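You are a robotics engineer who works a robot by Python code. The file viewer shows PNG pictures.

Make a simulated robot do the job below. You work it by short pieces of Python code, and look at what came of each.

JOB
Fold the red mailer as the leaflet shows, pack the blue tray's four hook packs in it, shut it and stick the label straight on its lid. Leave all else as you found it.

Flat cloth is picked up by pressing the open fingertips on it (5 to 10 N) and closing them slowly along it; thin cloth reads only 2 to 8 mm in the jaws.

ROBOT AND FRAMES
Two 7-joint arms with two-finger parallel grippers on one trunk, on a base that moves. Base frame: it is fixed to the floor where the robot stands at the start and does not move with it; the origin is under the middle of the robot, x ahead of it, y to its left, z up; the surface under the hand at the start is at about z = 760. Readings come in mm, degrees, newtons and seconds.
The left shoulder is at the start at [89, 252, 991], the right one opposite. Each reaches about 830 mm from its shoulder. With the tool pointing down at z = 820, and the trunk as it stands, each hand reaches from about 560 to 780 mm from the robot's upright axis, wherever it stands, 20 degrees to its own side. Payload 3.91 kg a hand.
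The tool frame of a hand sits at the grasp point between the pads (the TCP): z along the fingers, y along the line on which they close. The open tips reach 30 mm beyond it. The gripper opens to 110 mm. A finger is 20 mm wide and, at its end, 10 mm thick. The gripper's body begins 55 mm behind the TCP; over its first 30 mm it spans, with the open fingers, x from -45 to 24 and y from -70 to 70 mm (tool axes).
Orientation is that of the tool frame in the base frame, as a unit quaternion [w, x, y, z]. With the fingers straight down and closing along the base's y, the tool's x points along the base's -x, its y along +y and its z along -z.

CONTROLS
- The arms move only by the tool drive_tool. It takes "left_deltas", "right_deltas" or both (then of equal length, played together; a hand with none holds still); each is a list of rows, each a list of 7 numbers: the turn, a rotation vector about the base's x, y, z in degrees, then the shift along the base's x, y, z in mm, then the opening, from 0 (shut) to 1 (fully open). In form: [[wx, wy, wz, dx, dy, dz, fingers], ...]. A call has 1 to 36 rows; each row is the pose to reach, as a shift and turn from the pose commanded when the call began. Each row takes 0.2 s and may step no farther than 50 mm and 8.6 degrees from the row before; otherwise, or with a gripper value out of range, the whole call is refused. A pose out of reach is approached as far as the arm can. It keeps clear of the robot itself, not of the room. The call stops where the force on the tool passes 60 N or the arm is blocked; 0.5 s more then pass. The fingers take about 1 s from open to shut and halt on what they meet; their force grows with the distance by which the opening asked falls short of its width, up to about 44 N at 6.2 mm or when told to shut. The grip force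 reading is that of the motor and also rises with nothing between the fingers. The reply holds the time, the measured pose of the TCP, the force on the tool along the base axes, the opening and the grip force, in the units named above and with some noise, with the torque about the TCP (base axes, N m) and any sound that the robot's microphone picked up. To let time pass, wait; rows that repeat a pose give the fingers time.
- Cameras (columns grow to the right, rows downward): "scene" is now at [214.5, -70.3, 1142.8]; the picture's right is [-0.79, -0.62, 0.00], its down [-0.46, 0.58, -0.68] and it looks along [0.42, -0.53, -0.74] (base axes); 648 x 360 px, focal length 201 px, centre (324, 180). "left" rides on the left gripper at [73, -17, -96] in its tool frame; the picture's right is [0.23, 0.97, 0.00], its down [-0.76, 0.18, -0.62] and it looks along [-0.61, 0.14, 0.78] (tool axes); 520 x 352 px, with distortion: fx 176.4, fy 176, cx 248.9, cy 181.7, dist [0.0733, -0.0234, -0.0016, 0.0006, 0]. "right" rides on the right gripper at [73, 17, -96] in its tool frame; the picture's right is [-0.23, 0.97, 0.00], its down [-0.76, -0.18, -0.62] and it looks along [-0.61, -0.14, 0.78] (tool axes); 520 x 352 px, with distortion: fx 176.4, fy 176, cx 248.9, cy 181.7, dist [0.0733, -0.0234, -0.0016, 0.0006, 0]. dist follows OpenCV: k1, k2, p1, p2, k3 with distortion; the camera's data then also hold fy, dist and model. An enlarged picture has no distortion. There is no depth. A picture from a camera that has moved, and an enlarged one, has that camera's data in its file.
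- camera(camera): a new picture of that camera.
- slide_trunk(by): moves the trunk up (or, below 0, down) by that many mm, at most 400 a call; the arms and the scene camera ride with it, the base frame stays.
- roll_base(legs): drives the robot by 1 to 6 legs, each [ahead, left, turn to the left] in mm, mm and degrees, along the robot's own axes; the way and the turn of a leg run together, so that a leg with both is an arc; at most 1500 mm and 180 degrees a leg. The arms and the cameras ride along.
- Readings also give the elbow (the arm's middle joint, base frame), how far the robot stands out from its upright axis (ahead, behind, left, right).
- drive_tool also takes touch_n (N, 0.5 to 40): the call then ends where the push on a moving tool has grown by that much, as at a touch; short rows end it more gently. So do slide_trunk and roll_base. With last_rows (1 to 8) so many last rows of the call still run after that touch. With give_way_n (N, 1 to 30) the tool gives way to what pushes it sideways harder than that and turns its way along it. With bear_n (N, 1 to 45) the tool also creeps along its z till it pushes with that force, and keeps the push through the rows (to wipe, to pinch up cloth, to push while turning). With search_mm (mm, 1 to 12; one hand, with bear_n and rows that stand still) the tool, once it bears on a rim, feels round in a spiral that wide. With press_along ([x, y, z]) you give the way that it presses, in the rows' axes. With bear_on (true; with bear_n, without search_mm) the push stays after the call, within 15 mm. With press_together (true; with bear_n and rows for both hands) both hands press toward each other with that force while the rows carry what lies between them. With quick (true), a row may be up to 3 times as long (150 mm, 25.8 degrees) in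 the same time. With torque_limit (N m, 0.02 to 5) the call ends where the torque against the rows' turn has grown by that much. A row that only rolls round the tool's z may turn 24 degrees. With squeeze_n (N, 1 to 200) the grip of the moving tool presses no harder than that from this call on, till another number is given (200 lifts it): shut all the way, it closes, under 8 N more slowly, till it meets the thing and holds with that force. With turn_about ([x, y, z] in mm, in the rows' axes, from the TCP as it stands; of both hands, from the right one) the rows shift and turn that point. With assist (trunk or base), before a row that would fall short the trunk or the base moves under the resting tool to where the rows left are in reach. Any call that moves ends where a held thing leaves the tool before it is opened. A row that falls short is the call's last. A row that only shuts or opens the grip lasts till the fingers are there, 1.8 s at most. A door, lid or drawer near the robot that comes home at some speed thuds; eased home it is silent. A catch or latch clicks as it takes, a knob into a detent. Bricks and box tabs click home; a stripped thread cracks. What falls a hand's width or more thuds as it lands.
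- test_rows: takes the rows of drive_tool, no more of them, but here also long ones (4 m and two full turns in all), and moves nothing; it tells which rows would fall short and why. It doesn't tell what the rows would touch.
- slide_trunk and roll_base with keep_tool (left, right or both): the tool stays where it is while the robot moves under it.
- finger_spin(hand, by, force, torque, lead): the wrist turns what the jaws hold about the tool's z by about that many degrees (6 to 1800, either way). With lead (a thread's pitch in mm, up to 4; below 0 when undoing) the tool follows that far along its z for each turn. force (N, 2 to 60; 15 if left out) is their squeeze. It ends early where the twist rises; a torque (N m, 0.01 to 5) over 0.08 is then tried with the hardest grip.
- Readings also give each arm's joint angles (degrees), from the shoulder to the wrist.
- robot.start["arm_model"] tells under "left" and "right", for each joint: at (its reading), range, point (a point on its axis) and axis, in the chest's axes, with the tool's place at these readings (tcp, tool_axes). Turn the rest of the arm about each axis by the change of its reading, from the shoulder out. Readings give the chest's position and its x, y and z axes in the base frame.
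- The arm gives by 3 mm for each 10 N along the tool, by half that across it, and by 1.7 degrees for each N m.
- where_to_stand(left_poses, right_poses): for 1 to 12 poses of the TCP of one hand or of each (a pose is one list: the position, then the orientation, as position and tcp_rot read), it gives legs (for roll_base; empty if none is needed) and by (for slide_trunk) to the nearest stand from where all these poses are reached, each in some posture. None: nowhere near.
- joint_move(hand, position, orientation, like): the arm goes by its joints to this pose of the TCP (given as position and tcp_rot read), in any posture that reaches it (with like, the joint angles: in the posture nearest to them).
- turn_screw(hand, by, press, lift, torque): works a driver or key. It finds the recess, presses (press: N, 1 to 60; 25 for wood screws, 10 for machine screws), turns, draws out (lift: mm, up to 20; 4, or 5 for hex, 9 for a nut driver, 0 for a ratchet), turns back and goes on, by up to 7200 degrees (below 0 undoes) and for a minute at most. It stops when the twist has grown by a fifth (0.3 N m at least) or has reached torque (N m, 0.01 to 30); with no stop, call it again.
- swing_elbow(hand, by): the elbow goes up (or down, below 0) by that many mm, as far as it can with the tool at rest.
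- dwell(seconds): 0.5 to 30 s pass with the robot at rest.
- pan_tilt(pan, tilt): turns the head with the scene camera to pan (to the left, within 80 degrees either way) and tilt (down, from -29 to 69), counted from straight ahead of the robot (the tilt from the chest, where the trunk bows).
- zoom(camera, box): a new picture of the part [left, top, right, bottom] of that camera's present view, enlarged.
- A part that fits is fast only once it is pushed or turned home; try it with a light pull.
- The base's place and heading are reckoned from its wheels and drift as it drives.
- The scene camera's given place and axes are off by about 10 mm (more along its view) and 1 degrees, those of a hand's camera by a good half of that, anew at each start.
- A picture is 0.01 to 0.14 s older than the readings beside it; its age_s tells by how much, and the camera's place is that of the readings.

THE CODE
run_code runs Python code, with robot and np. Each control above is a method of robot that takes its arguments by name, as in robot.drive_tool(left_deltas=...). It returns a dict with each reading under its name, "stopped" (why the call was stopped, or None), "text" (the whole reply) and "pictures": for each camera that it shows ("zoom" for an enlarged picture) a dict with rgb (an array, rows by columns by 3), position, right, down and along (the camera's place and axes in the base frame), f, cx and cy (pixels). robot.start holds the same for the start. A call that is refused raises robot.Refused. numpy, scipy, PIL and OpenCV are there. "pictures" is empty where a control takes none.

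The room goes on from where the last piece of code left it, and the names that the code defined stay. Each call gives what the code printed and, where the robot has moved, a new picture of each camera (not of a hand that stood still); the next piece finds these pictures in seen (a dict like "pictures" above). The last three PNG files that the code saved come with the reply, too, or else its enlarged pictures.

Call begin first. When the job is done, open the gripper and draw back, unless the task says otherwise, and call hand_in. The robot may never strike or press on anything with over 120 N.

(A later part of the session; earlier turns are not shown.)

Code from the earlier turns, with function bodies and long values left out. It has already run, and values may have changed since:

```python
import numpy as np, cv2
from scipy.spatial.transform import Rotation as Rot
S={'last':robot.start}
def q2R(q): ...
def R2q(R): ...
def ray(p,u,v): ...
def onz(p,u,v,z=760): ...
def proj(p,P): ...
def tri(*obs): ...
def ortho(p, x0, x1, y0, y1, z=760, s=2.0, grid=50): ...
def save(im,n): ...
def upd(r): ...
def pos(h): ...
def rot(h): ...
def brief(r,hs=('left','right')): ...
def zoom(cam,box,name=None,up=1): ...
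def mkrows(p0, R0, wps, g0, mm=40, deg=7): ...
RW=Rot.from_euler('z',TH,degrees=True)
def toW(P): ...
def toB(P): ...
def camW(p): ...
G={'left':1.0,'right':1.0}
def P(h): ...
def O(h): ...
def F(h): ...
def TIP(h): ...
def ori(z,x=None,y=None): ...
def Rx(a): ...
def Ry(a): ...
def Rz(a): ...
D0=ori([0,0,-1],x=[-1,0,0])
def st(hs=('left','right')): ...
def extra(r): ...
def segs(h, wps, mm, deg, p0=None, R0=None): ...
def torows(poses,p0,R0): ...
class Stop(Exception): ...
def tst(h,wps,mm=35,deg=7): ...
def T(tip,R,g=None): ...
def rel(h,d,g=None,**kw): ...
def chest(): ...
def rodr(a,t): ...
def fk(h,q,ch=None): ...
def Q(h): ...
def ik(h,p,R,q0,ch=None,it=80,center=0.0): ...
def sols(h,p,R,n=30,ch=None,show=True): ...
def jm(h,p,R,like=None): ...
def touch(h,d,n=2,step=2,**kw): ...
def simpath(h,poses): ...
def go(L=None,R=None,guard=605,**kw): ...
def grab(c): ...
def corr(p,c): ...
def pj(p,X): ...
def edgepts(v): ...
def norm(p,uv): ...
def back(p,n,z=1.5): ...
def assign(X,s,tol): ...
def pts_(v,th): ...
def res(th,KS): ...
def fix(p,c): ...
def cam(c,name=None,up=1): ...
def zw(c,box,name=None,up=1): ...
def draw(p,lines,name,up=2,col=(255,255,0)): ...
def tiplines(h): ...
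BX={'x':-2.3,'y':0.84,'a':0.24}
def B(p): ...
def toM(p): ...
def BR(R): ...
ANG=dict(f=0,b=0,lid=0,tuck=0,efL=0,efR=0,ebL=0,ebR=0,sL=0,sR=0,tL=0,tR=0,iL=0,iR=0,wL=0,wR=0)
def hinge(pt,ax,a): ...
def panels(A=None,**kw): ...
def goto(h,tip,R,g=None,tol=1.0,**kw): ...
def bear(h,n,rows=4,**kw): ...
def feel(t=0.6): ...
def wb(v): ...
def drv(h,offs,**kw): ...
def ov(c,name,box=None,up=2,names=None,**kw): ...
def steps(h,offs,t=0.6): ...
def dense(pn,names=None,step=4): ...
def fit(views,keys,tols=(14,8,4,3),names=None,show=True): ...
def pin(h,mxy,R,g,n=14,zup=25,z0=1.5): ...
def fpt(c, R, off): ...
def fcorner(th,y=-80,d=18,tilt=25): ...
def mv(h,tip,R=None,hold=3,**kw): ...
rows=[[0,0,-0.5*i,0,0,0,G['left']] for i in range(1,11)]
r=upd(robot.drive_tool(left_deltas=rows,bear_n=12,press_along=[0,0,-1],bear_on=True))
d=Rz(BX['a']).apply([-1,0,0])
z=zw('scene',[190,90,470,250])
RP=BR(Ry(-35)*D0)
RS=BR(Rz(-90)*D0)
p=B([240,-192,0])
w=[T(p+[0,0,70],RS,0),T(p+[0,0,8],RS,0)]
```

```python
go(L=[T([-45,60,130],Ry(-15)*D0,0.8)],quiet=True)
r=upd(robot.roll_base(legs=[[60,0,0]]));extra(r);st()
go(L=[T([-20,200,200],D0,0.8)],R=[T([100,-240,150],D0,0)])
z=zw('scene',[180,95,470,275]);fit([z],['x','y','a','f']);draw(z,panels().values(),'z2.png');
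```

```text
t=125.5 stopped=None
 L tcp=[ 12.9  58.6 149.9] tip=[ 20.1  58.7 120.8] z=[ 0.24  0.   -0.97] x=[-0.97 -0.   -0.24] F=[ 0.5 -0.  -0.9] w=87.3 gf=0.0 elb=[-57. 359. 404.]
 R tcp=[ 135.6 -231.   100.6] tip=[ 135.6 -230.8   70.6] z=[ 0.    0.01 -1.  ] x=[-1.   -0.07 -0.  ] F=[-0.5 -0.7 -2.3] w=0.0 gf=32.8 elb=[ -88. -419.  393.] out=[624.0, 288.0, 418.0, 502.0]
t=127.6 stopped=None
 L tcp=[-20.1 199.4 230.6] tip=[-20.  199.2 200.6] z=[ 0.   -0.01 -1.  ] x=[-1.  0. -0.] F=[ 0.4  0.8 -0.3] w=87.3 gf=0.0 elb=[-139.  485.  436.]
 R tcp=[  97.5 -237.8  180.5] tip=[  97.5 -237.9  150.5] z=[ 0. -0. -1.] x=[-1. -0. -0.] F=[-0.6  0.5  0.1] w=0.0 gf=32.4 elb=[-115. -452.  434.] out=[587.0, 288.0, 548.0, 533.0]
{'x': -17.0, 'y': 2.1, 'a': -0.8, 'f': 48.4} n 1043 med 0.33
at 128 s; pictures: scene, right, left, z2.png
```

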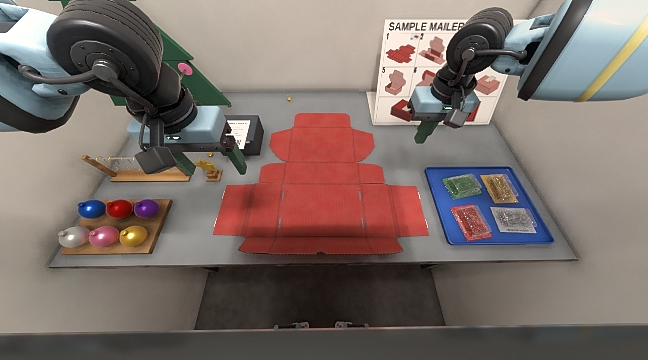

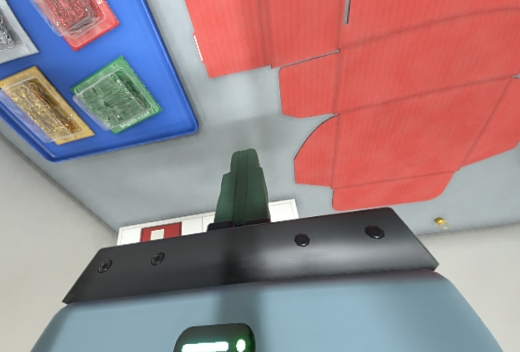

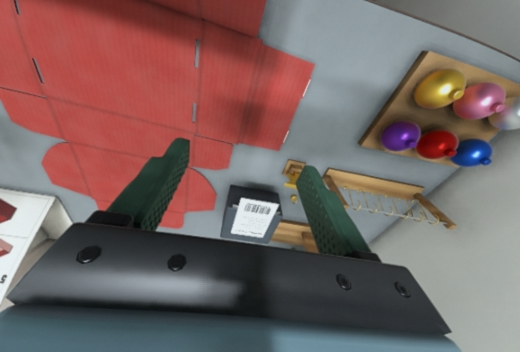

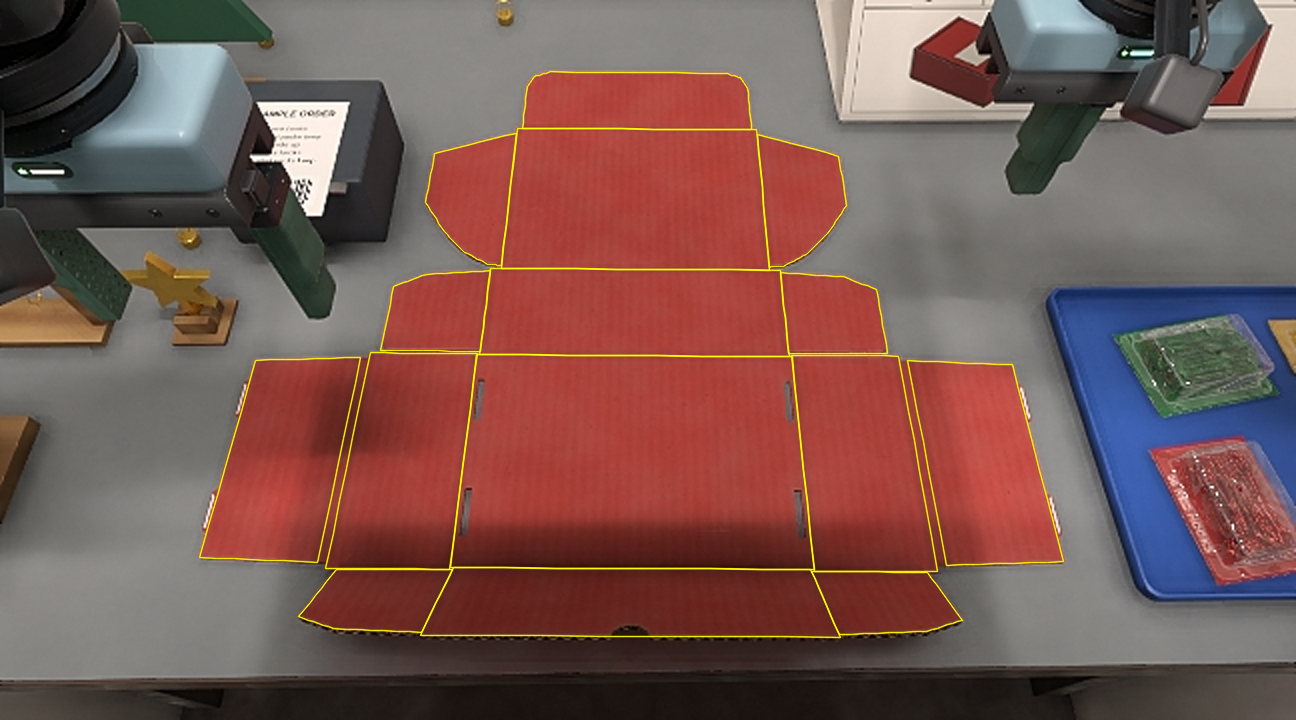

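```python
RP=BR(Ry(-33)*D0)
go(L=[T(B([-18,20,110]),RP,0.8)],quiet=True)
pin('left',[-16,-15],RP,0.8,n=26,zup=30,z0=7)
RS=BR(Rz(-90)*D0);p=B([240,-194,0])
w=[T(p+[0,0,70],RS,0),T(p+[0,0,8],RS,0)]
if tst('right',w):
    go(R=w);goto('right',p+[0,0,6],RS,0)
    touch('right',[0,0,-10],2,1.2)
    d=BR(Rz(0)).apply([0,1,0])
    drv('right',[d*1.5*i for i in range(1,7)]+[d*9]*3,bear_n=2,press_along=[0,0,-1]);feel()
    print(toM(TIP('right')))
    ov('right','z1.png',[130,60,370,220])
print(Q('left'),Q('right'))
```

```text
>> stopped in row 8 (left hand): the force on the tool changed by as much as was asked; the commanded pose now lies on the row's line, as far along as the tool got
t=133.4 stopped=stopped in row 8 (left hand): the force on the tool changed by as much as was asked; the commanded pose now lies on the row's line, as far along as the tool got
 L tcp=[-50.8 -13.6  34.3] tip=[-34.4 -14.    9.1] z=[ 0.54 -0.01 -0.84] x=[-0.84  0.01 -0.54] F=[ 0.3 -1.3  0.7] w=87.3 gf=0.1 elb=[-47. 251. 316.] out=[587.0, 290.0, 321.0, 533.0]
t=134.6 stopped=None
 L tcp=[-51.5 -14.8  33.2] tip=[-34.7 -15.1   8.3] z=[ 0.56 -0.01 -0.83] x=[-0.83  0.02 -0.56] F=[ 0.9  3.9 28.4] w=87.4 gf=0.2 elb=[-50. 247. 316.] out=[586.0, 291.0, 321.0, 533.0]
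right every row is in reach
t=138.6 stopped=None
 R tcp=[ 220.9 -196.4   40.2] tip=[ 221.  -196.4   10.2] z=[ 0. -0. -1.] x=[ 0.02  1.   -0.  ] F=[-1.1 -0.9 -0.1] w=0.0 gf=32.6 elb=[ -49. -306.  338.] out=[714.0, 291.0, 321.0, 387.0]
t=139.7 stopped=None
 R tcp=[ 218.5 -192.2   35.9] tip=[ 218.4 -192.2    5.9] z=[-0.01 -0.   -1.  ] x=[ 0.01  1.   -0.  ] F=[-0.8 -0.2  0.5] w=0.0 gf=32.4 elb=[ -44. -298.  332.] out=[714.0, 291.0, 321.0, 381.0]
  >> stopped in row 7 (right hand): the force on the tool changed by as much as was asked; the commanded pose now lies on the row's line, as far along as the tool got
t=141.6 stopped=stopped in row 7 (right hand): the force on the tool changed by as much as was asked; the commanded pose now lies on the row's line, as far along as the tool got
 R tcp=[ 221.8 -193.2   30.2] tip=[ 221.6 -193.3    0.2] z=[-0.01 -0.   -1.  ] x=[ 0.02  1.   -0.  ] F=[0.1 0.  1.2] w=0.0 gf=32.8 elb=[ -48. -297.  329.] out=[714.0, 291.0, 321.0, 379.0]
t=143.5 stopped=None
 R tcp=[ 221.4 -188.4   28.9] tip=[ 221.3 -188.5   -1.1] z=[-0. -0. -1.] x=[ 0.01  1.   -0.  ] F=[ 0.7 -5.7  0.8] w=0.0 gf=33.3 elb=[ -45. -293.  329.] out=[714.0, 291.0, 321.0, 375.0]
FL [ 0.7  4.8 27.8] FR [ 2.  -5.4  0.3]
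[ 240.9 -187.3   -1.1]
[ 108.1    2.8 -119.   115.3 -141.2   85.9  -55.2] [ 109.9   12.6 -115.2   41.4  -73.8   67.9  -62.1]
at 144 s; pictures: scene, right, left, z1.png
```

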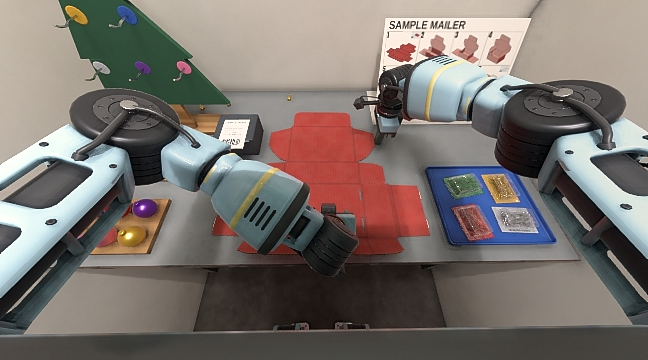

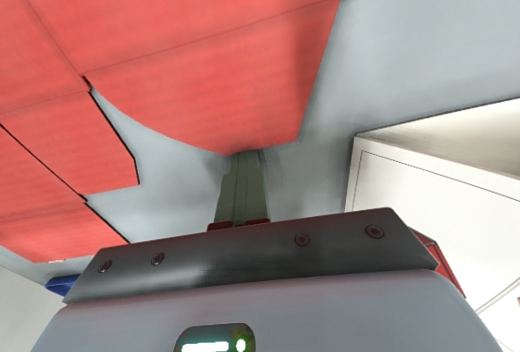

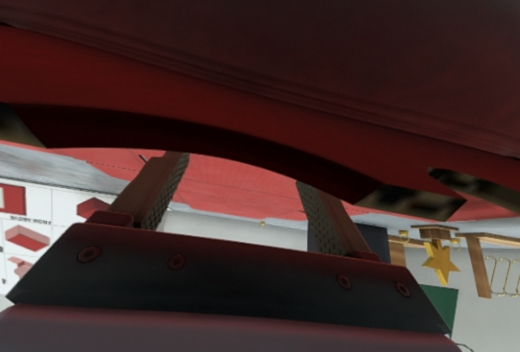

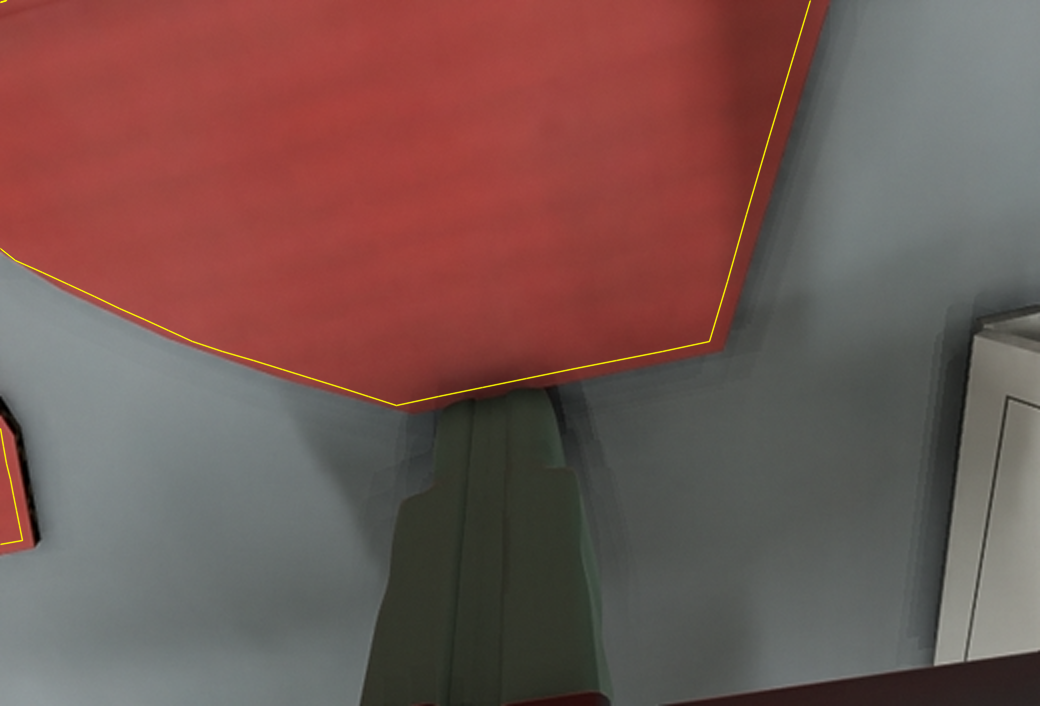

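```python
def scoop(h,inward,amax=30,da=2,fw=4.5,off=(10,0,0),lift=0.8):
    inward=np.array(inward,float);ax=np.cross([0,0,-1],inward);R0=O(h);c0=TIP(h)+R0.apply(off);ps=[]
    for a in np.arange(da,amax+.1,da):
        R=Rot.from_rotvec(ax*np.radians(a))*R0
        c=c0+inward*fw*a/amax+[0,0,20*np.sin(np.radians(a))+lift*min(1,a/6)]
        ps.append(T(fpt(c,R,off),R,G[h]))
    ps+=[ps[-1]]*3
    r=upd(robot.drive_tool(**{h+'_deltas':torows(ps,P(h),O(h))}));extra(r);st((h,));feel()
scoop('right',d)
print(toM(TIP('right')+O('right').apply([10,0,0])))
ov('right','z1.png',[100,40,400,240])
```

```text
t=147.8 stopped=None
 R tcp=[ 219.6 -193.9   31.2] tip=[ 219.7 -178.9    5.2] z=[ 0.    0.5  -0.87] x=[0.01 0.87 0.5 ] F=[0.5 0.6 0.1] w=0.0 gf=33.4 elb=[ -67. -349.  292.] out=[712.0, 291.0, 321.0, 417.0]
FL [ 0.7  4.3 27.4] FR [-0.3  0.2 -0.7]
[ 239.2 -169.1   10.4]
at 148 s; pictures: scene, right, z1.png
```

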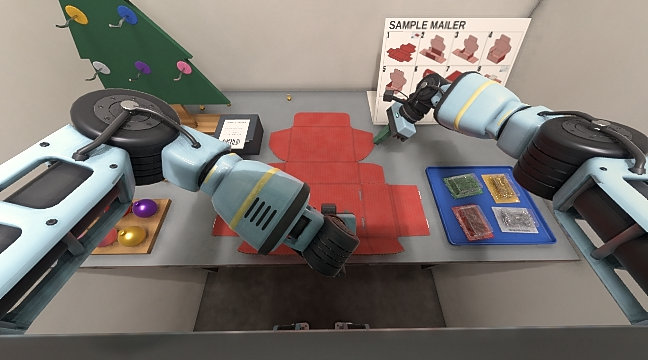

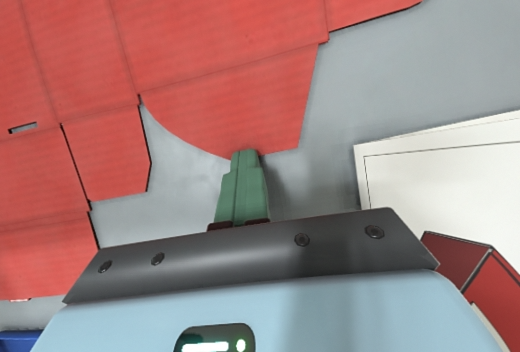

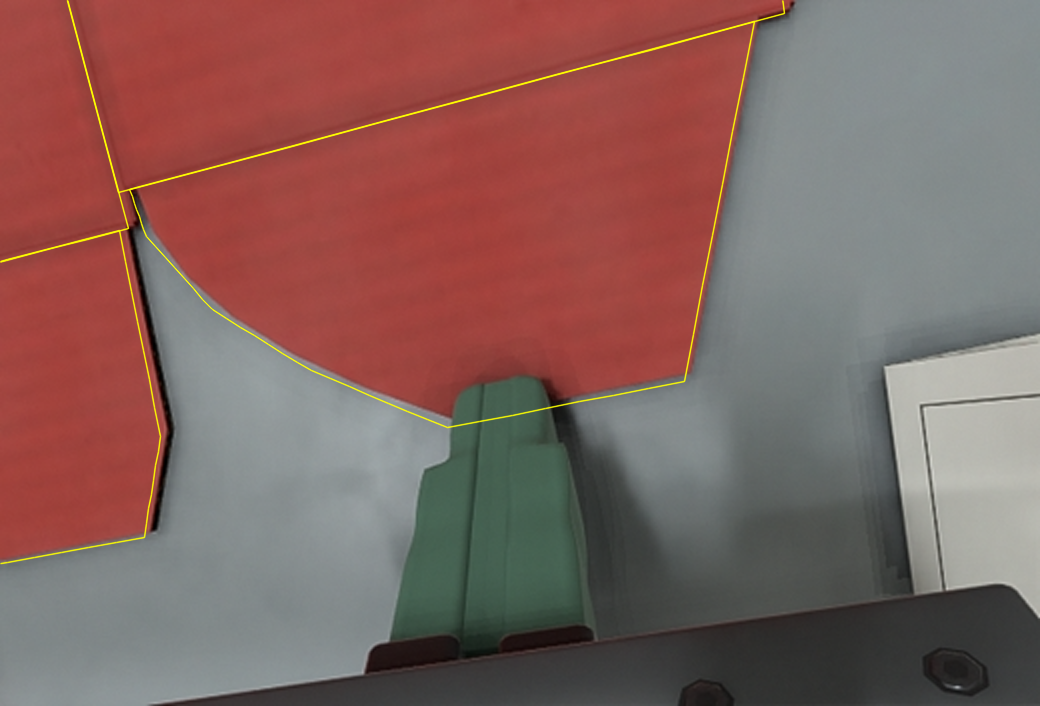

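```python
go(R=[T(TIP('right')+[0,-10,25],O('right'))],quiet=True)
z=zw('scene',[180,95,470,275]);fit([z],['x','y','a'])
RS=BR(Rx(2.5)*D0);OFF=[0,-55,0]
c=B([245,-183,0])
go(R=[T(fpt(c+[0,0,60],RS,OFF),RS,1)],quiet=True);goto('right',fpt(c+[0,0,7],RS,OFF),RS,1)
touch('right',[0,0,-10],2,1.2)
d=BR(Rz(0)).apply([0,1,0])
print(toM(TIP('right')+O('right').apply(OFF)))
drv('right',[d*1.5*i for i in range(1,7)]+[d*9]*3,bear_n=2,press_along=[0,0,-1]);feel()
print(toM(TIP('right')+O('right').apply(OFF)))
ov('right','z1.png',[100,100,280,220])
```

```text
{'x': -17.3, 'y': 2.0, 'a': -0.5} n 747 med 0.27
t=153.9 stopped=None
 R tcp=[ 227.1 -129.6   40.6] tip=[ 227.1 -128.    10.6] z=[ 0.    0.05 -1.  ] x=[-1.    0.01  0.  ] F=[ 0.4 -0.4 -0.4] w=109.7 gf=0.1 elb=[ -50. -253.  315.] out=[714.0, 291.0, 321.0, 331.0]
  >> stopped in row 9 (right hand): the force on the tool changed by as much as was asked; the commanded pose now lies on the row's line, as far along as the tool got
t=156.1 stopped=stopped in row 9 (right hand): the force on the tool changed by as much as was asked; the commanded pose now lies on the row's line, as far along as the tool got
 R tcp=[ 224.9 -130.    33.2] tip=[ 224.9 -128.5    3.2] z=[ 0.    0.05 -1.  ] x=[-1.    0.01 -0.  ] F=[-0.9 -0.2  0. ] w=109.7 gf=0.0 elb=[ -46. -250.  310.] out=[712.0, 291.0, 321.0, 331.0]
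[ 243.  -183.4    0.5]
t=158.2 stopped=None
 R tcp=[ 226.2 -121.6   33.6] tip=[ 226.3 -120.4    3.6] z=[ 0.    0.04 -1.  ] x=[-1.    0.02 -0.  ] F=[-0.3 -4.2  3.3] w=110.0 gf=1.5 elb=[ -46. -242.  310.] out=[713.0, 291.0, 321.0, 320.0]
FL [ 1.6  5.5 26.6] FR [-1.3 -3.9  3.2]
[ 244.2 -175.4    1.3]
at 159 s; pictures: scene, right, z1.png
```

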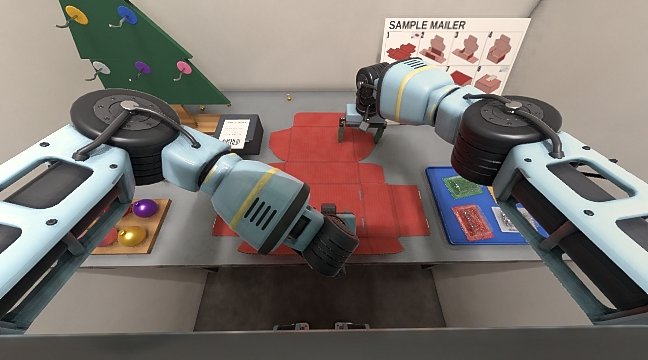

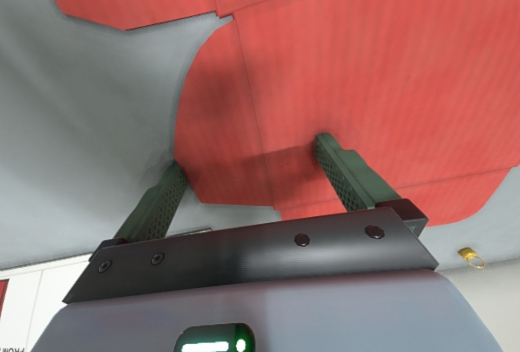

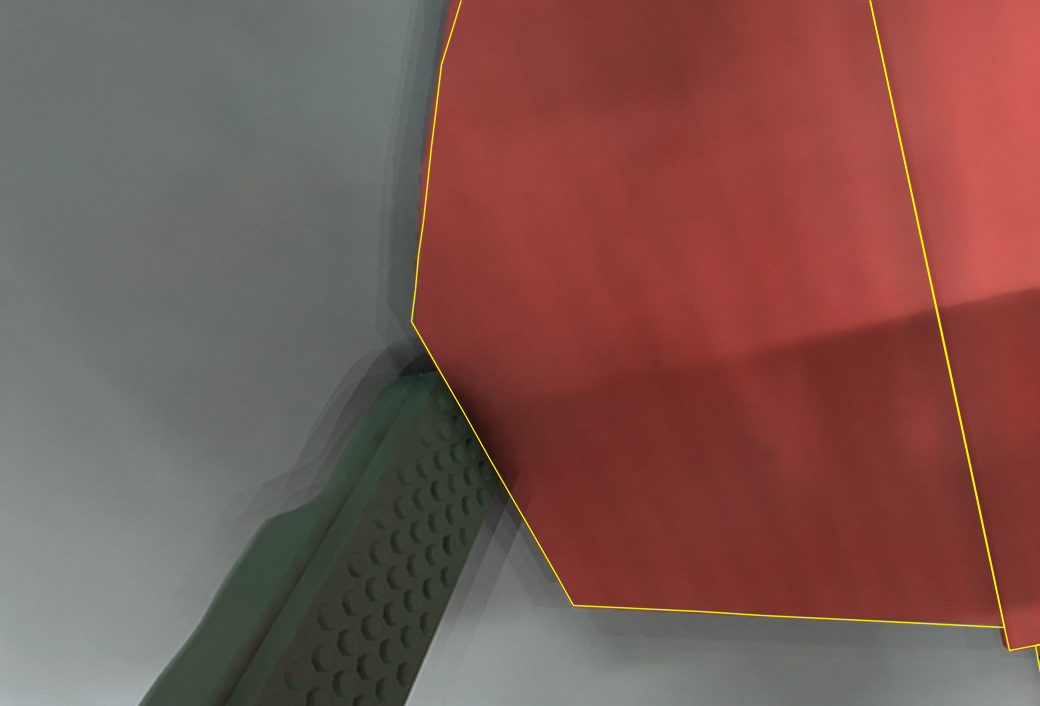

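```python
def nudge(h,d,rv,off,n=3,hold=3):
    R0=O(h);c0=TIP(h)+R0.apply(off);ps=[]
    for i in range(1,n+1):
        R=Rot.from_rotvec(np.radians(np.array(rv,float))*i/n)*R0
        ps.append(T(fpt(c0+np.array(d,float)*i/n,R,off),R,G[h]))
    ps+=[ps[-1]]*hold
    r=upd(robot.drive_tool(**{h+'_deltas':torows(ps,P(h),O(h))}));extra(r)
    o='left' if h=='right' else 'right'
    print('c',toM(TIP(h)+O(h).apply(off)),'F',RW.inv().apply(r.get(h+'_mean force',r[h+'_force'])),'other',RW.inv().apply(r.get(o+'_mean force',r[o+'_force'])),r['stopped'])
    return r
ims=[]
for i in range(4):
    nudge('right',[0,0.5,2.2],[3,0,0],OFF)
    ims.append(zw('right',[130,130,250,210])['rgb'])
save(np.vstack([np.hstack(ims[:2]),np.hstack(ims[2:])]),'m.png')
```

```text
c [ 243.1 -176.7    1.8] F [ 0.8 -5.  -0.5] other [ 0.6  4.7 26.5] None
c [ 244.5 -175.3    4.4] F [-0.4 -5.7 -0.2] other [ 0.4  4.7 26.5] None
c [ 245.4 -174.2    7.4] F [ 2.1 -5.3 -0. ] other [ 0.1  5.  27.1] None
c [ 244.3 -177.4    8.4] F [ 1.4 -4.2 -0. ] other [ 0.4  4.8 27.1] None
at 164 s; pictures: scene, right, m.png
```

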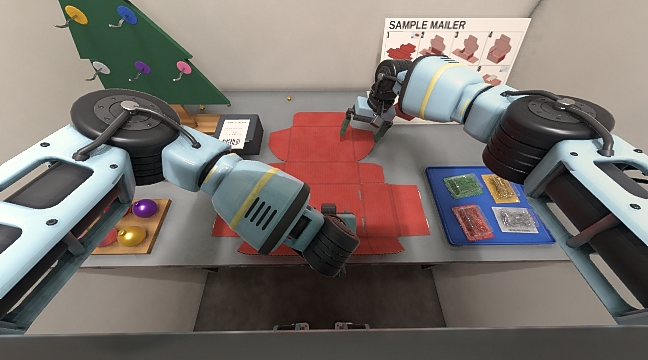

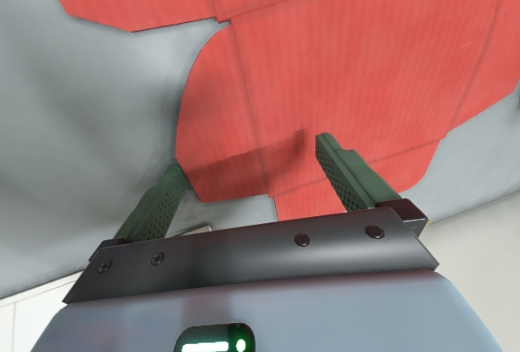

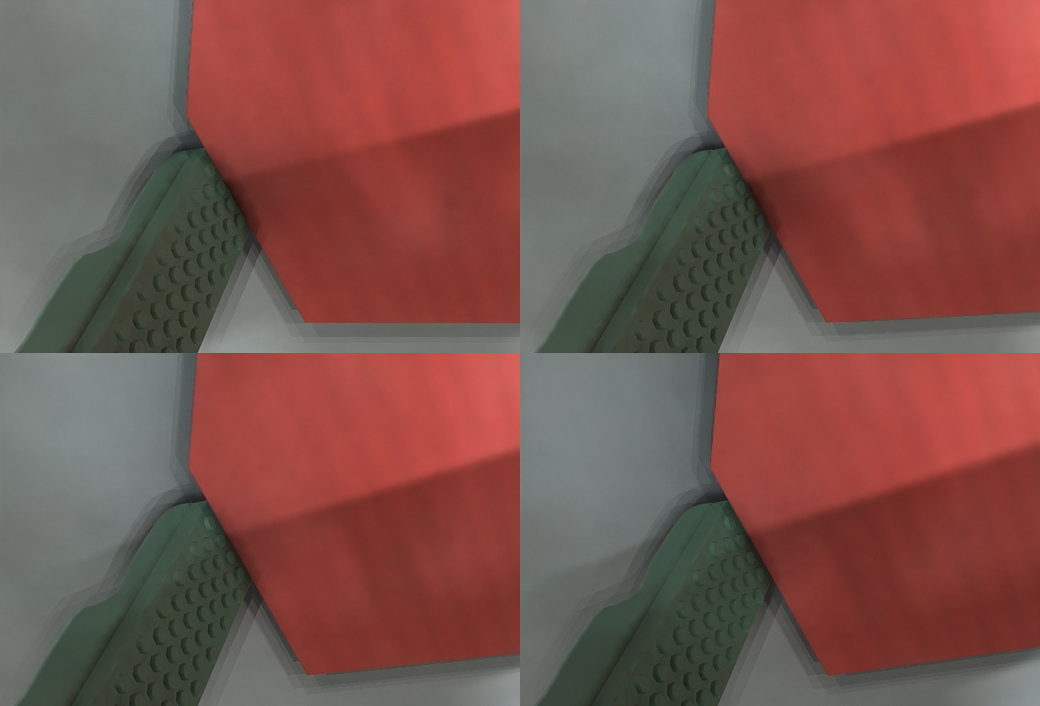

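```python
ims=[]
for i in range(4):
    nudge('right',[0,1.5,2.0],[10,0,0],OFF,n=4)
    ims.append(zw('right',[130,100,290,210])['rgb'])
    if F('right')[1]<-12: break
save(np.vstack([np.hstack(ims[:2]),np.hstack(ims[-2:])]),'m.png');st();print(Q('right'))
```

```text
c [ 244.8 -174.5    9.6] F [ 0.5 -5.6 -0.4] other [ 0.5  4.9 27.2] None
c [ 244.1 -173.2   13.2] F [ 0.5 -4.8 -0.4] other [-0.1  4.8 27.2] None
c [ 243.1 -167.4   13.6] F [ 0.4 -0.7 -0.6] other [-0.3  3.9 25.1] None
  >> right hand out of reach, approached as far as the arm can: row 2 (row 2: joint 7 at its end (1 is at the shoulder); short by 4.0 mm and 5.0 degrees)
c [ 242.7 -168.1   14.9] F [ 0.6 -1.7 -0.1] other [-0.5  4.8 24.4] None
t=169.5 stopped=None
 L tcp=[-51.8 -14.8  33.3] tip=[-35.1 -14.9   8.4] z=[ 0.56 -0.   -0.83] x=[-0.83  0.   -0.56] F=[-0.5  4.8 24.4] w=87.4 gf=0.0 elb=[-45. 244. 314.]
 R tcp=[ 224.7 -150.5   75.1] tip=[ 224.8 -129.3   54. ] z=[ 0.    0.71 -0.7 ] x=[-1.    0.01  0.01] F=[ 0.6 -1.7 -0.1] w=110.1 gf=0.5 elb=[ -81. -325.  239.] out=[706.0, 291.0, 321.0, 403.0]
[  87.1   16.9  -43.7   39.2  -90.3   80.6 -172.5]
at 169 s; pictures: scene, right, m.png
```

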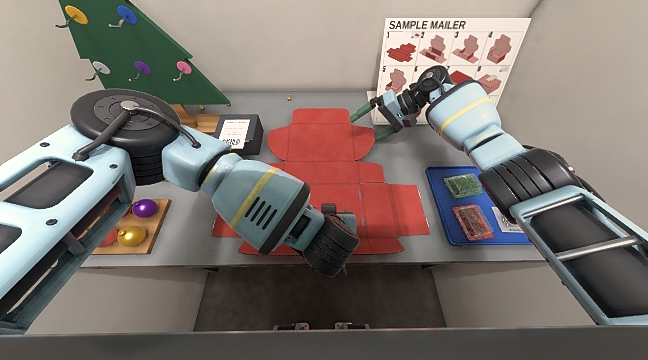

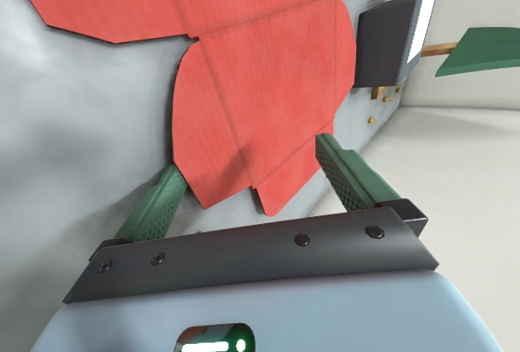

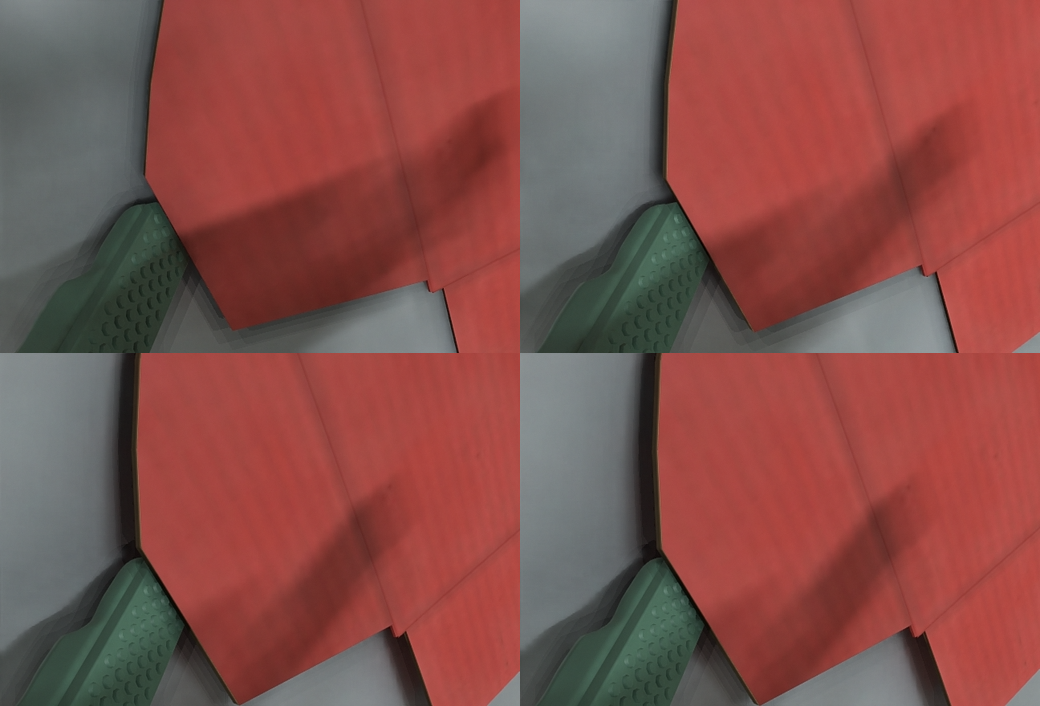

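```python
R1=O('right');c1=toM(TIP('right')+R1.apply(OFF));print(c1)
def barc(psi,y,r=166): return B([79+r*np.cos(np.radians(psi)),y,r*np.sin(np.radians(psi))])
W_=[]
for psi,y,ro in[(8,-163,4),(13,-155,9),(20,-146,15),(30,-140,24),(45,-138,38),(60,-138,50),(75,-138,62),(85,-138,70)]:
    R=Ry(-ro)*R1;W_.append(T(fpt(barc(psi,y),R,OFF),R,1))
tst('right',W_)
q=Q('right')
for w in W_:
    q,e,m,el=ik('right',w[0],w[1],q,center=0.3);print(np.round(q),round(e),round(m),el,'cam',w[0]+w[1].apply([73,17,-96]))
```

```text
[ 242.7 -168.1   14.9]
right every row is in reach
[  88.   23.  -55.   48.  -81.   73. -170.] 0 2 [ -87.9 -352.4  242.4] cam [ 142.7 -200.7  158.1]
[  86.   27.  -55.   59.  -83.   68. -166.] 0 6 [ -99.6 -373.9  236.6] cam [ 128.6 -192.6  164.7]
[  85.   31.  -57.   71.  -85.   62. -163.] 0 9 [-111.8 -397.2  236.2] cam [ 110.2 -183.6  173.6]
[  85.   38.  -62.   85.  -87.   52. -158.] 0 14 [-128.8 -431.8  246.7] cam [  81.  -177.5  181.8]
[  97.   50.  -82.  103.  -95.   29. -148.] 0 24 [-148.7 -481.6  301.7] cam [  34.4 -175.3  183.4]
[  94.   56.  -82.  117. -125.   24. -128.] 0 27 [-179.2 -507.4  300.9] cam [ -10.5 -175.   178.5]
[  61.   55.  -51.  129. -142.   31. -135.] 0 15 [-240.4 -507.9  217.5] cam [ -54.4 -174.7  162.2]
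[  43.   51.  -37.  134. -149.   30. -144.] 0 10 [-289.2 -496.2  172.1] cam [ -81.7 -174.4  145.3]
at 169 s; pictures: scene
```

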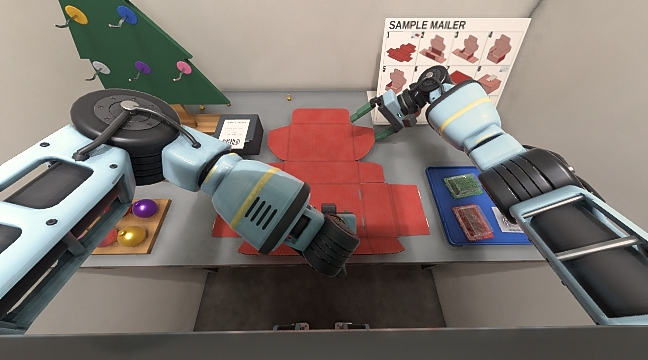

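```python
for psi,y,ro in[(8,-163,4),(13,-155,9),(20,-146,15),(30,-140,22),(45,-138,33)]:
    R=Ry(-ro)*R1;print(psi,end=' ');mv('right',fpt(barc(psi,y),R,OFF),R)
    if np.linalg.norm(F('right'))>9: break
st();print(Q('right'))
```

```text
8 tip [ 222.6 -127.    63.2] F [-0.  -3.1 -0.6] other [-0.6  4.8 24.4] None
13 tip [ 217.  -114.5   76.2] F [ 0.5 -2.3 -0.8] other [-0.7  4.5 24.8] None
20 tip [ 206.6 -106.3   93.4] F [ 0.5 -1.4 -0.7] other [-0.7  4.2 24.9] None
30 tip [ 190.8 -101.2  119. ] F [-0.6 -1.7 -2.4] other [-0.7  4.4 24.5] None
45 tip [157.8 -96.7 150.3] F [ 0.9 -1.3 -1.6] other [-0.9  4.1 25.1] None
t=176.6 stopped=None
 L tcp=[-51.8 -14.9  33.3] tip=[-35.1 -15.    8.4] z=[ 0.56 -0.   -0.83] x=[-0.83  0.   -0.56] F=[-0.1  4.1 26.1] w=87.4 gf=0.2 elb=[-49. 248. 314.]
 R tcp=[ 146.2 -118.   167.9] tip=[157.8 -96.7 150.3] z=[ 0.39  0.71 -0.59] x=[-0.84  0.01 -0.54] F=[ 1.  -1.8 -2. ] w=109.8 gf=0.8 elb=[-167. -430.  191.] out=[628.0, 291.0, 321.0, 515.0]
[  70.1   36.5  -40.9   99.6 -105.    58.6 -154.6]
at 177 s; pictures: scene, right
```

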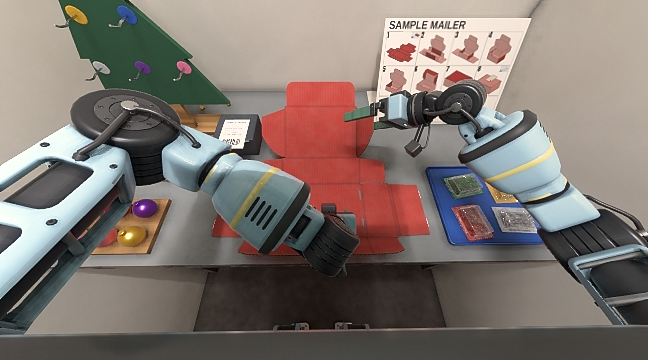

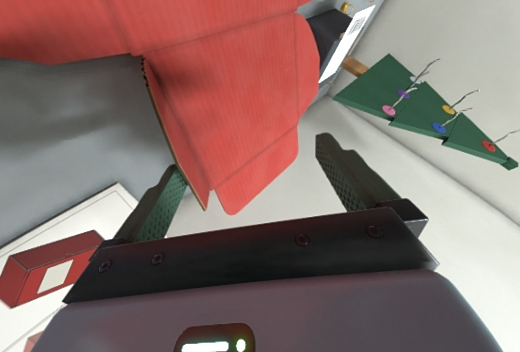

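```python
r=upd(robot.swing_elbow(hand='right',by=50));extra(r);st(('right',))
for psi,y,ro in[(60,-138,44),(75,-138,54),(90,-138,62)]:
    R=Ry(-ro)*R1;print(psi,end=' ');mv('right',fpt(barc(psi,y),R,OFF),R)
    el=toW(S['last']['right_elbow']);print(el,S['last']['stands out'])
    if np.linalg.norm(F('right'))>9 or el[2]<160 or S['last']['stands out'][3]>595: break
st();print(Q('right'))
ANG.update(b=psi-22,lid=15,wR=45)
z=zw('scene',[180,35,470,275]);fit([z],['b','lid','x','y','a'],tols=(25,14,8,4));draw(z,panels().values(),'z2.png');
```

```text
t=177.8 stopped=None
 R tcp=[ 147.2 -119.3  167.2] tip=[158.8 -97.9 149.6] z=[ 0.39  0.71 -0.59] x=[-0.84  0.01 -0.54] F=[ 2.  -0.4 -0.9] w=109.8 gf=1.2 elb=[-154. -458.  238.] out=[627.0, 291.0, 321.0, 542.0]
60 tip [114.8 -98.1 173.9] F [-0.1  0.1 -0.1] other [-0.   3.9 25.2] None
[-190.2 -491.9  240.8] [590.0, 291.0, 321.0, 571.0]
75 tip [ 73.2 -99.3 183.1] F [0.2 0.1 0. ] other [-0.6  3.9 24.8] None
[-224.  -507.9  229.4] [553.0, 291.0, 321.0, 587.0]
90 tip [ 28.7 -97.2 183.8] F [-0.2 -0.2  0.1] other [-0.6  3.5 24.6] None
[-263.1 -520.4  215.3] [509.0, 291.0, 321.0, 596.0]
t=184.0 stopped=None
 L tcp=[-51.8 -14.9  33.3] tip=[-35.1 -15.    8.4] z=[ 0.56 -0.   -0.83] x=[-0.83  0.   -0.56] F=[-0.1  4.4 24.8] w=87.4 gf=0.3 elb=[-48. 247. 315.]
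 R tcp=[   9.9 -118.5  193.5] tip=[ 28.7 -97.2 183.8] z=[ 0.63  0.71 -0.32] x=[-0.47  0.01 -0.88] F=[ 0.4 -0.6  0.2] w=109.7 gf=0.1 elb=[-263. -520.  215.] out=[509.0, 291.0, 321.0, 596.0]
[  54.3   57.8  -47.4  137.  -148.4   33.5 -129.2]
{'b': 77.4, 'lid': 5.4, 'x': -13.4, 'y': 1.0, 'a': -1.1} n 255 med 0.59
at 184 s; pictures: scene, right, z2.png
```

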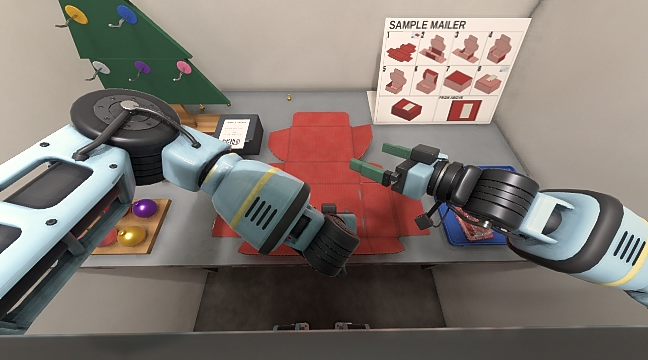

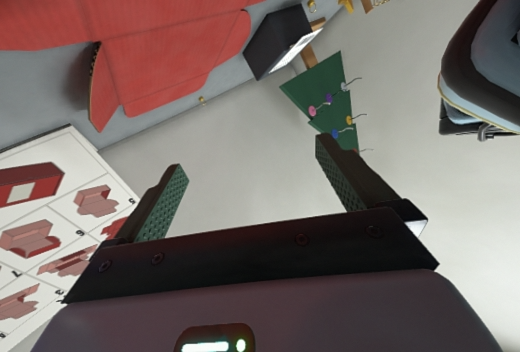

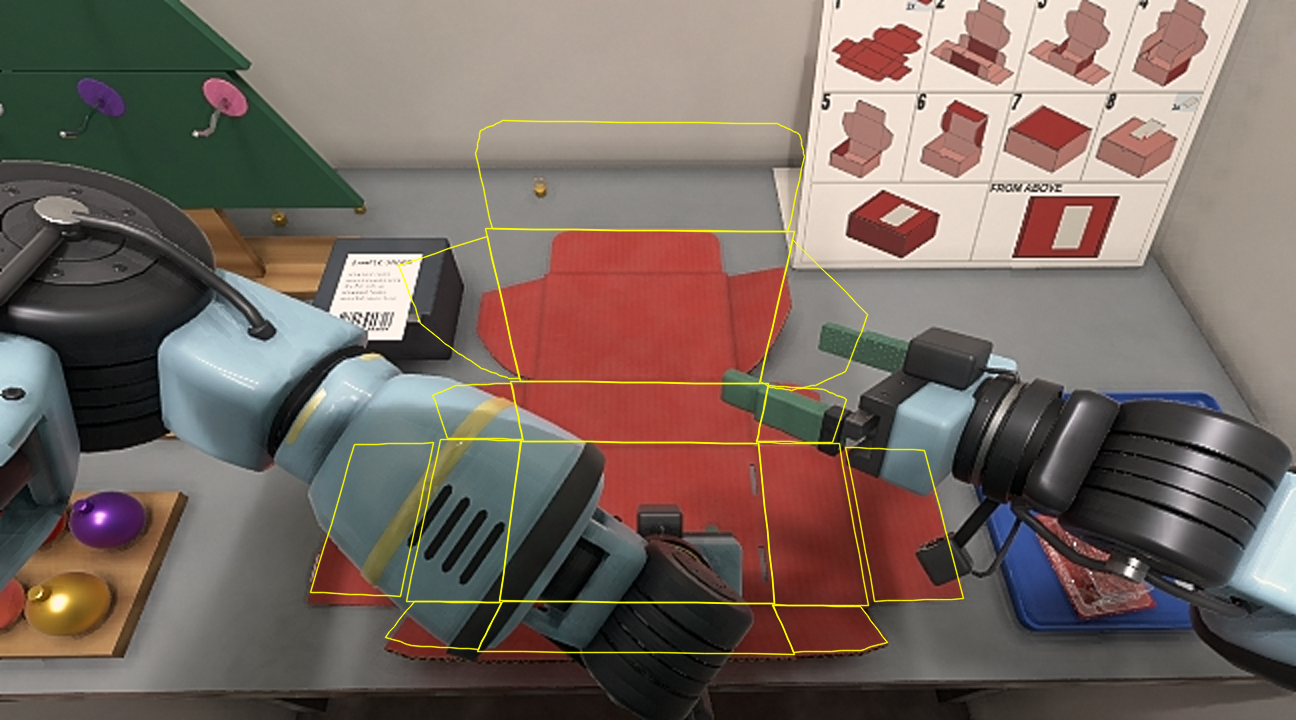

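```python
BX.update(x=-17.3,y=2,a=-0.3);ANG.update(b=2,lid=0,wR=35)
R2=Rx(55)*Rz(-90)*D0
w=[T([60,-130,190],Ry(-25)*R1,0.3),T([170,-200,110],R2,0)]
if tst('right',w): go(R=w)
print(Q('right'))
z=zw('scene',[180,95,470,275]);pr=cam('right');fit([z,pr],['b','lid','wR','x','y','a'],tols=(14,8,4));draw(z,panels().values(),'z2.png');draw(pr,panels().values(),'z1.png');
```

```text
right every row is in reach
t=188.8 stopped=None
 R tcp=[ 166.8 -226.1  127.6] tip=[ 166.7 -201.5  110.4] z=[-0.    0.82 -0.57] x=[0.   0.57 0.82] F=[-0.2 -0.   0.1] w=0.0 gf=32.6 elb=[-132. -441.  249.] out=[661.0, 290.0, 321.0, 521.0]
[ 84.2  39.5 -54.8  62.8 -63.4  77.1 -80.6]
{'b': 1.5, 'lid': -1.0, 'wR': 34.6, 'x': -17.8, 'y': 2.5, 'a': 0.1} n 1304 med 0.59
at 189 s; pictures: scene, right, z2.png, z1.png
```

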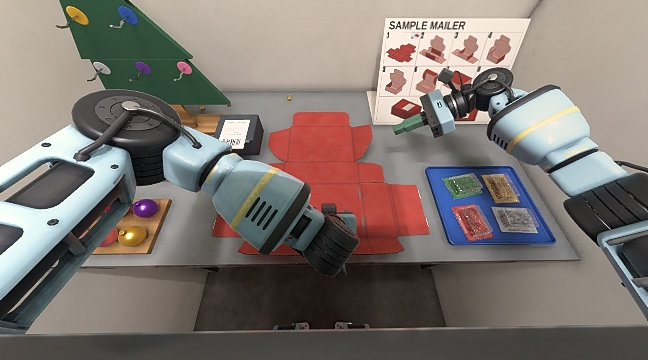

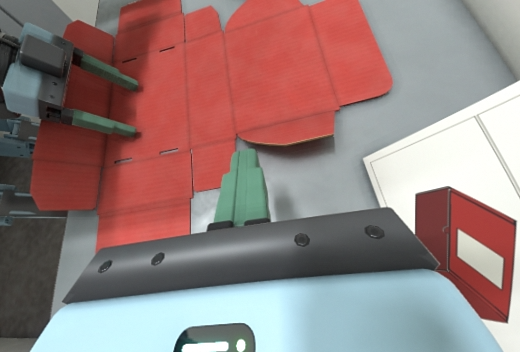

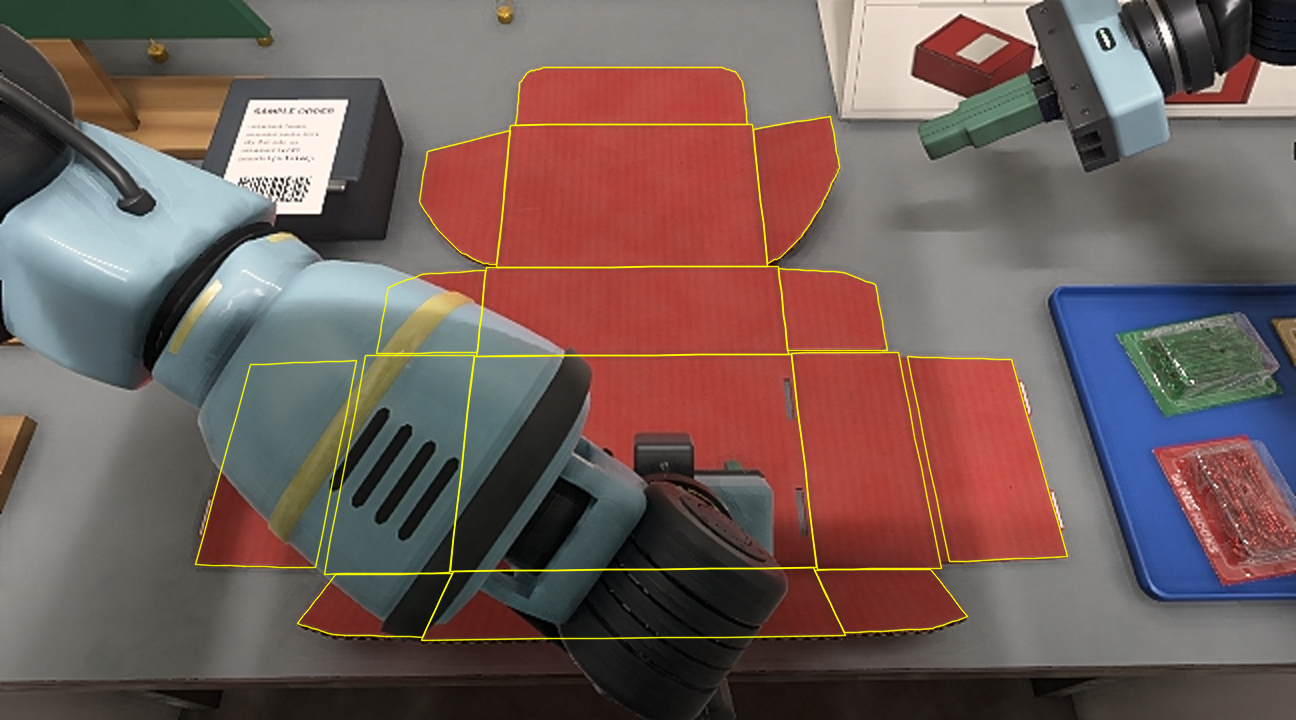

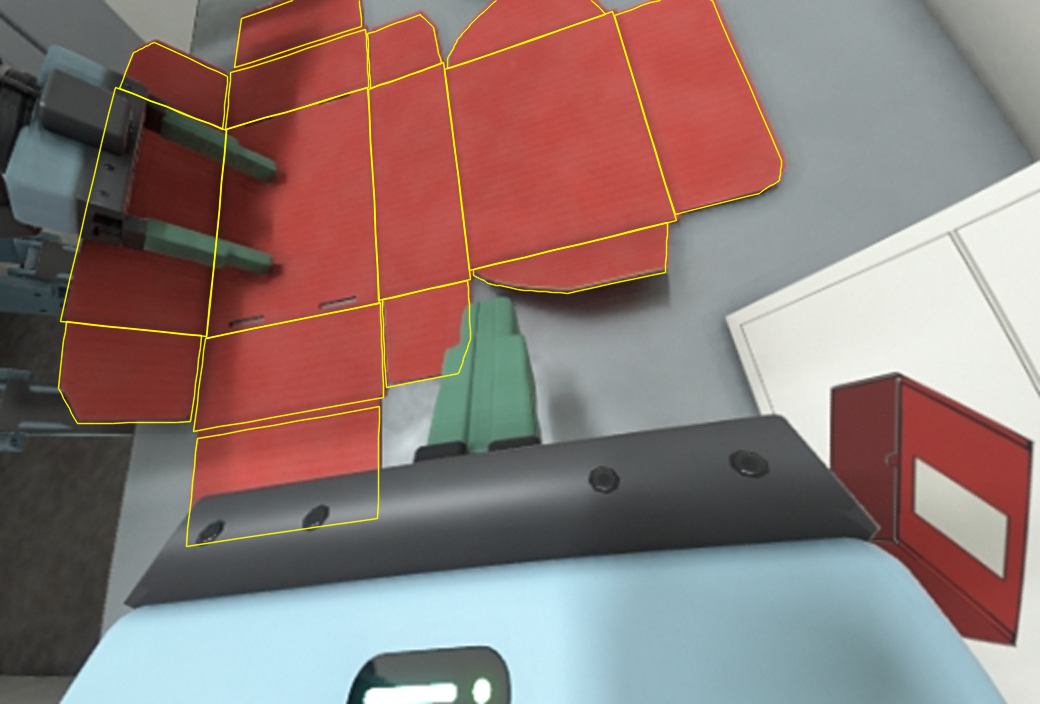

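```python
UP=[10,0,0]
go(R=[T(fpt(B([215,-182,70]),R2,UP),R2,0)],quiet=True);goto('right',fpt(B([215,-178,21]),R2,UP),R2,0)
mv('right',fpt(B([215,-128,20]),R2,UP),R2)
for psi,y,r_ in[(12,-120,136),(18,-113,135),(26,-105,133),(36,-98,130),(50,-95,127)]:
    print(psi,end=' ');mv('right',fpt(barc(psi,y,r_),R2,UP),R2)
    el=toW(S['last']['right_elbow'])
    if np.linalg.norm(F('right'))>12 or el[2]<160 or S['last']['stands out'][3]>595: break
st()
```

```text
t=191.0 stopped=None
 R tcp=[ 198.2 -203.6   28.8] tip=[ 198.2 -179.1   11.5] z=[ 0.    0.82 -0.58] x=[-0.    0.58  0.82] F=[ 0.5 -0.3 -0.9] w=0.0 gf=32.8 elb=[ -96. -357.  231.] out=[691.0, 290.0, 321.0, 449.0]
tip [ 195.7 -131.4   13.3] F [-0.5 -0.5 -0. ] other [-0.3  4.  24.6] None
12 tip [ 194.8 -123.5   20.2] F [ 0.1 -0.6 -1. ] other [ 0.   4.1 24.9] None
18 tip [ 190.3 -121.5   32.7] F [ 0.8 -4.3 -0.8] other [-0.3  4.5 24.9] None
26 tip [ 182.9 -108.4   49.7] F [ 3.9 -8.7 -0. ] other [-3.4  7.1 25.7] None
36 tip [ 167.2 -100.9   69.6] F [ 6.2 -9.9  0.9] other [-4.   7.6 26.4] None
t=198.0 stopped=None
 L tcp=[-52.8 -14.1  33.8] tip=[-36.2 -14.1   8.8] z=[ 0.55  0.   -0.83] x=[-0.83 -0.   -0.55] F=[-4.   7.9 26.1] w=87.2 gf=0.0 elb=[-47. 247. 315.]
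 R tcp=[ 167.1 -125.6   86.7] tip=[ 167.2 -100.9   69.6] z=[ 0.01  0.82 -0.57] x=[-0.    0.57  0.82] F=[  5.8 -10.5   2. ] w=0.0 gf=32.7 elb=[-118. -395.  230.] out=[661.0, 290.0, 320.0, 480.0]
at 198 s; pictures: scene, right
```

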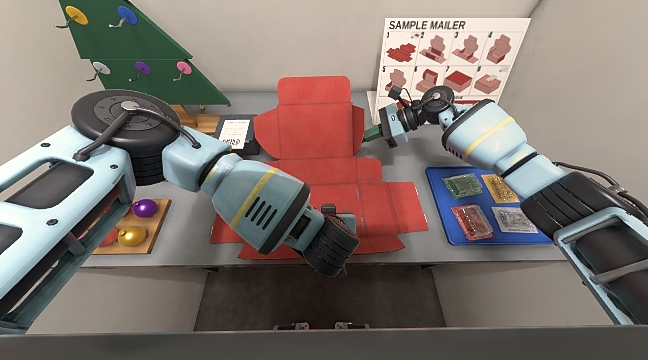

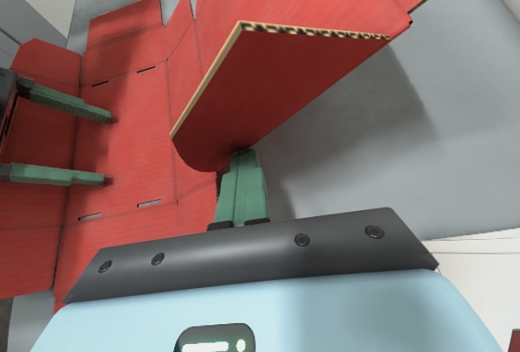

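```python
BX['a']=4;ANG.update(b=22,lid=10,wR=65)
z=zw('scene',[180,60,470,275]);pr=cam('right');fit([z],['b','lid','x','y','a'],tols=(20,14,8,4));fit([z,pr],['wR'],tols=(20,14,8,4));draw(z,panels().values(),'z2.png');draw(pr,panels().values(),'z1.png');
print(toM(TIP('right')+O('right').apply(UP)))
```

```text
{'b': 29.2, 'lid': 10.3, 'x': -21.0, 'y': 5.2, 'a': 2.8} n 699 med 0.28
{'wR': 75.0} n 1179 med 0.51
[ 183.  -109.7   77.8]
at 198 s; pictures: z2.png, z1.png
```

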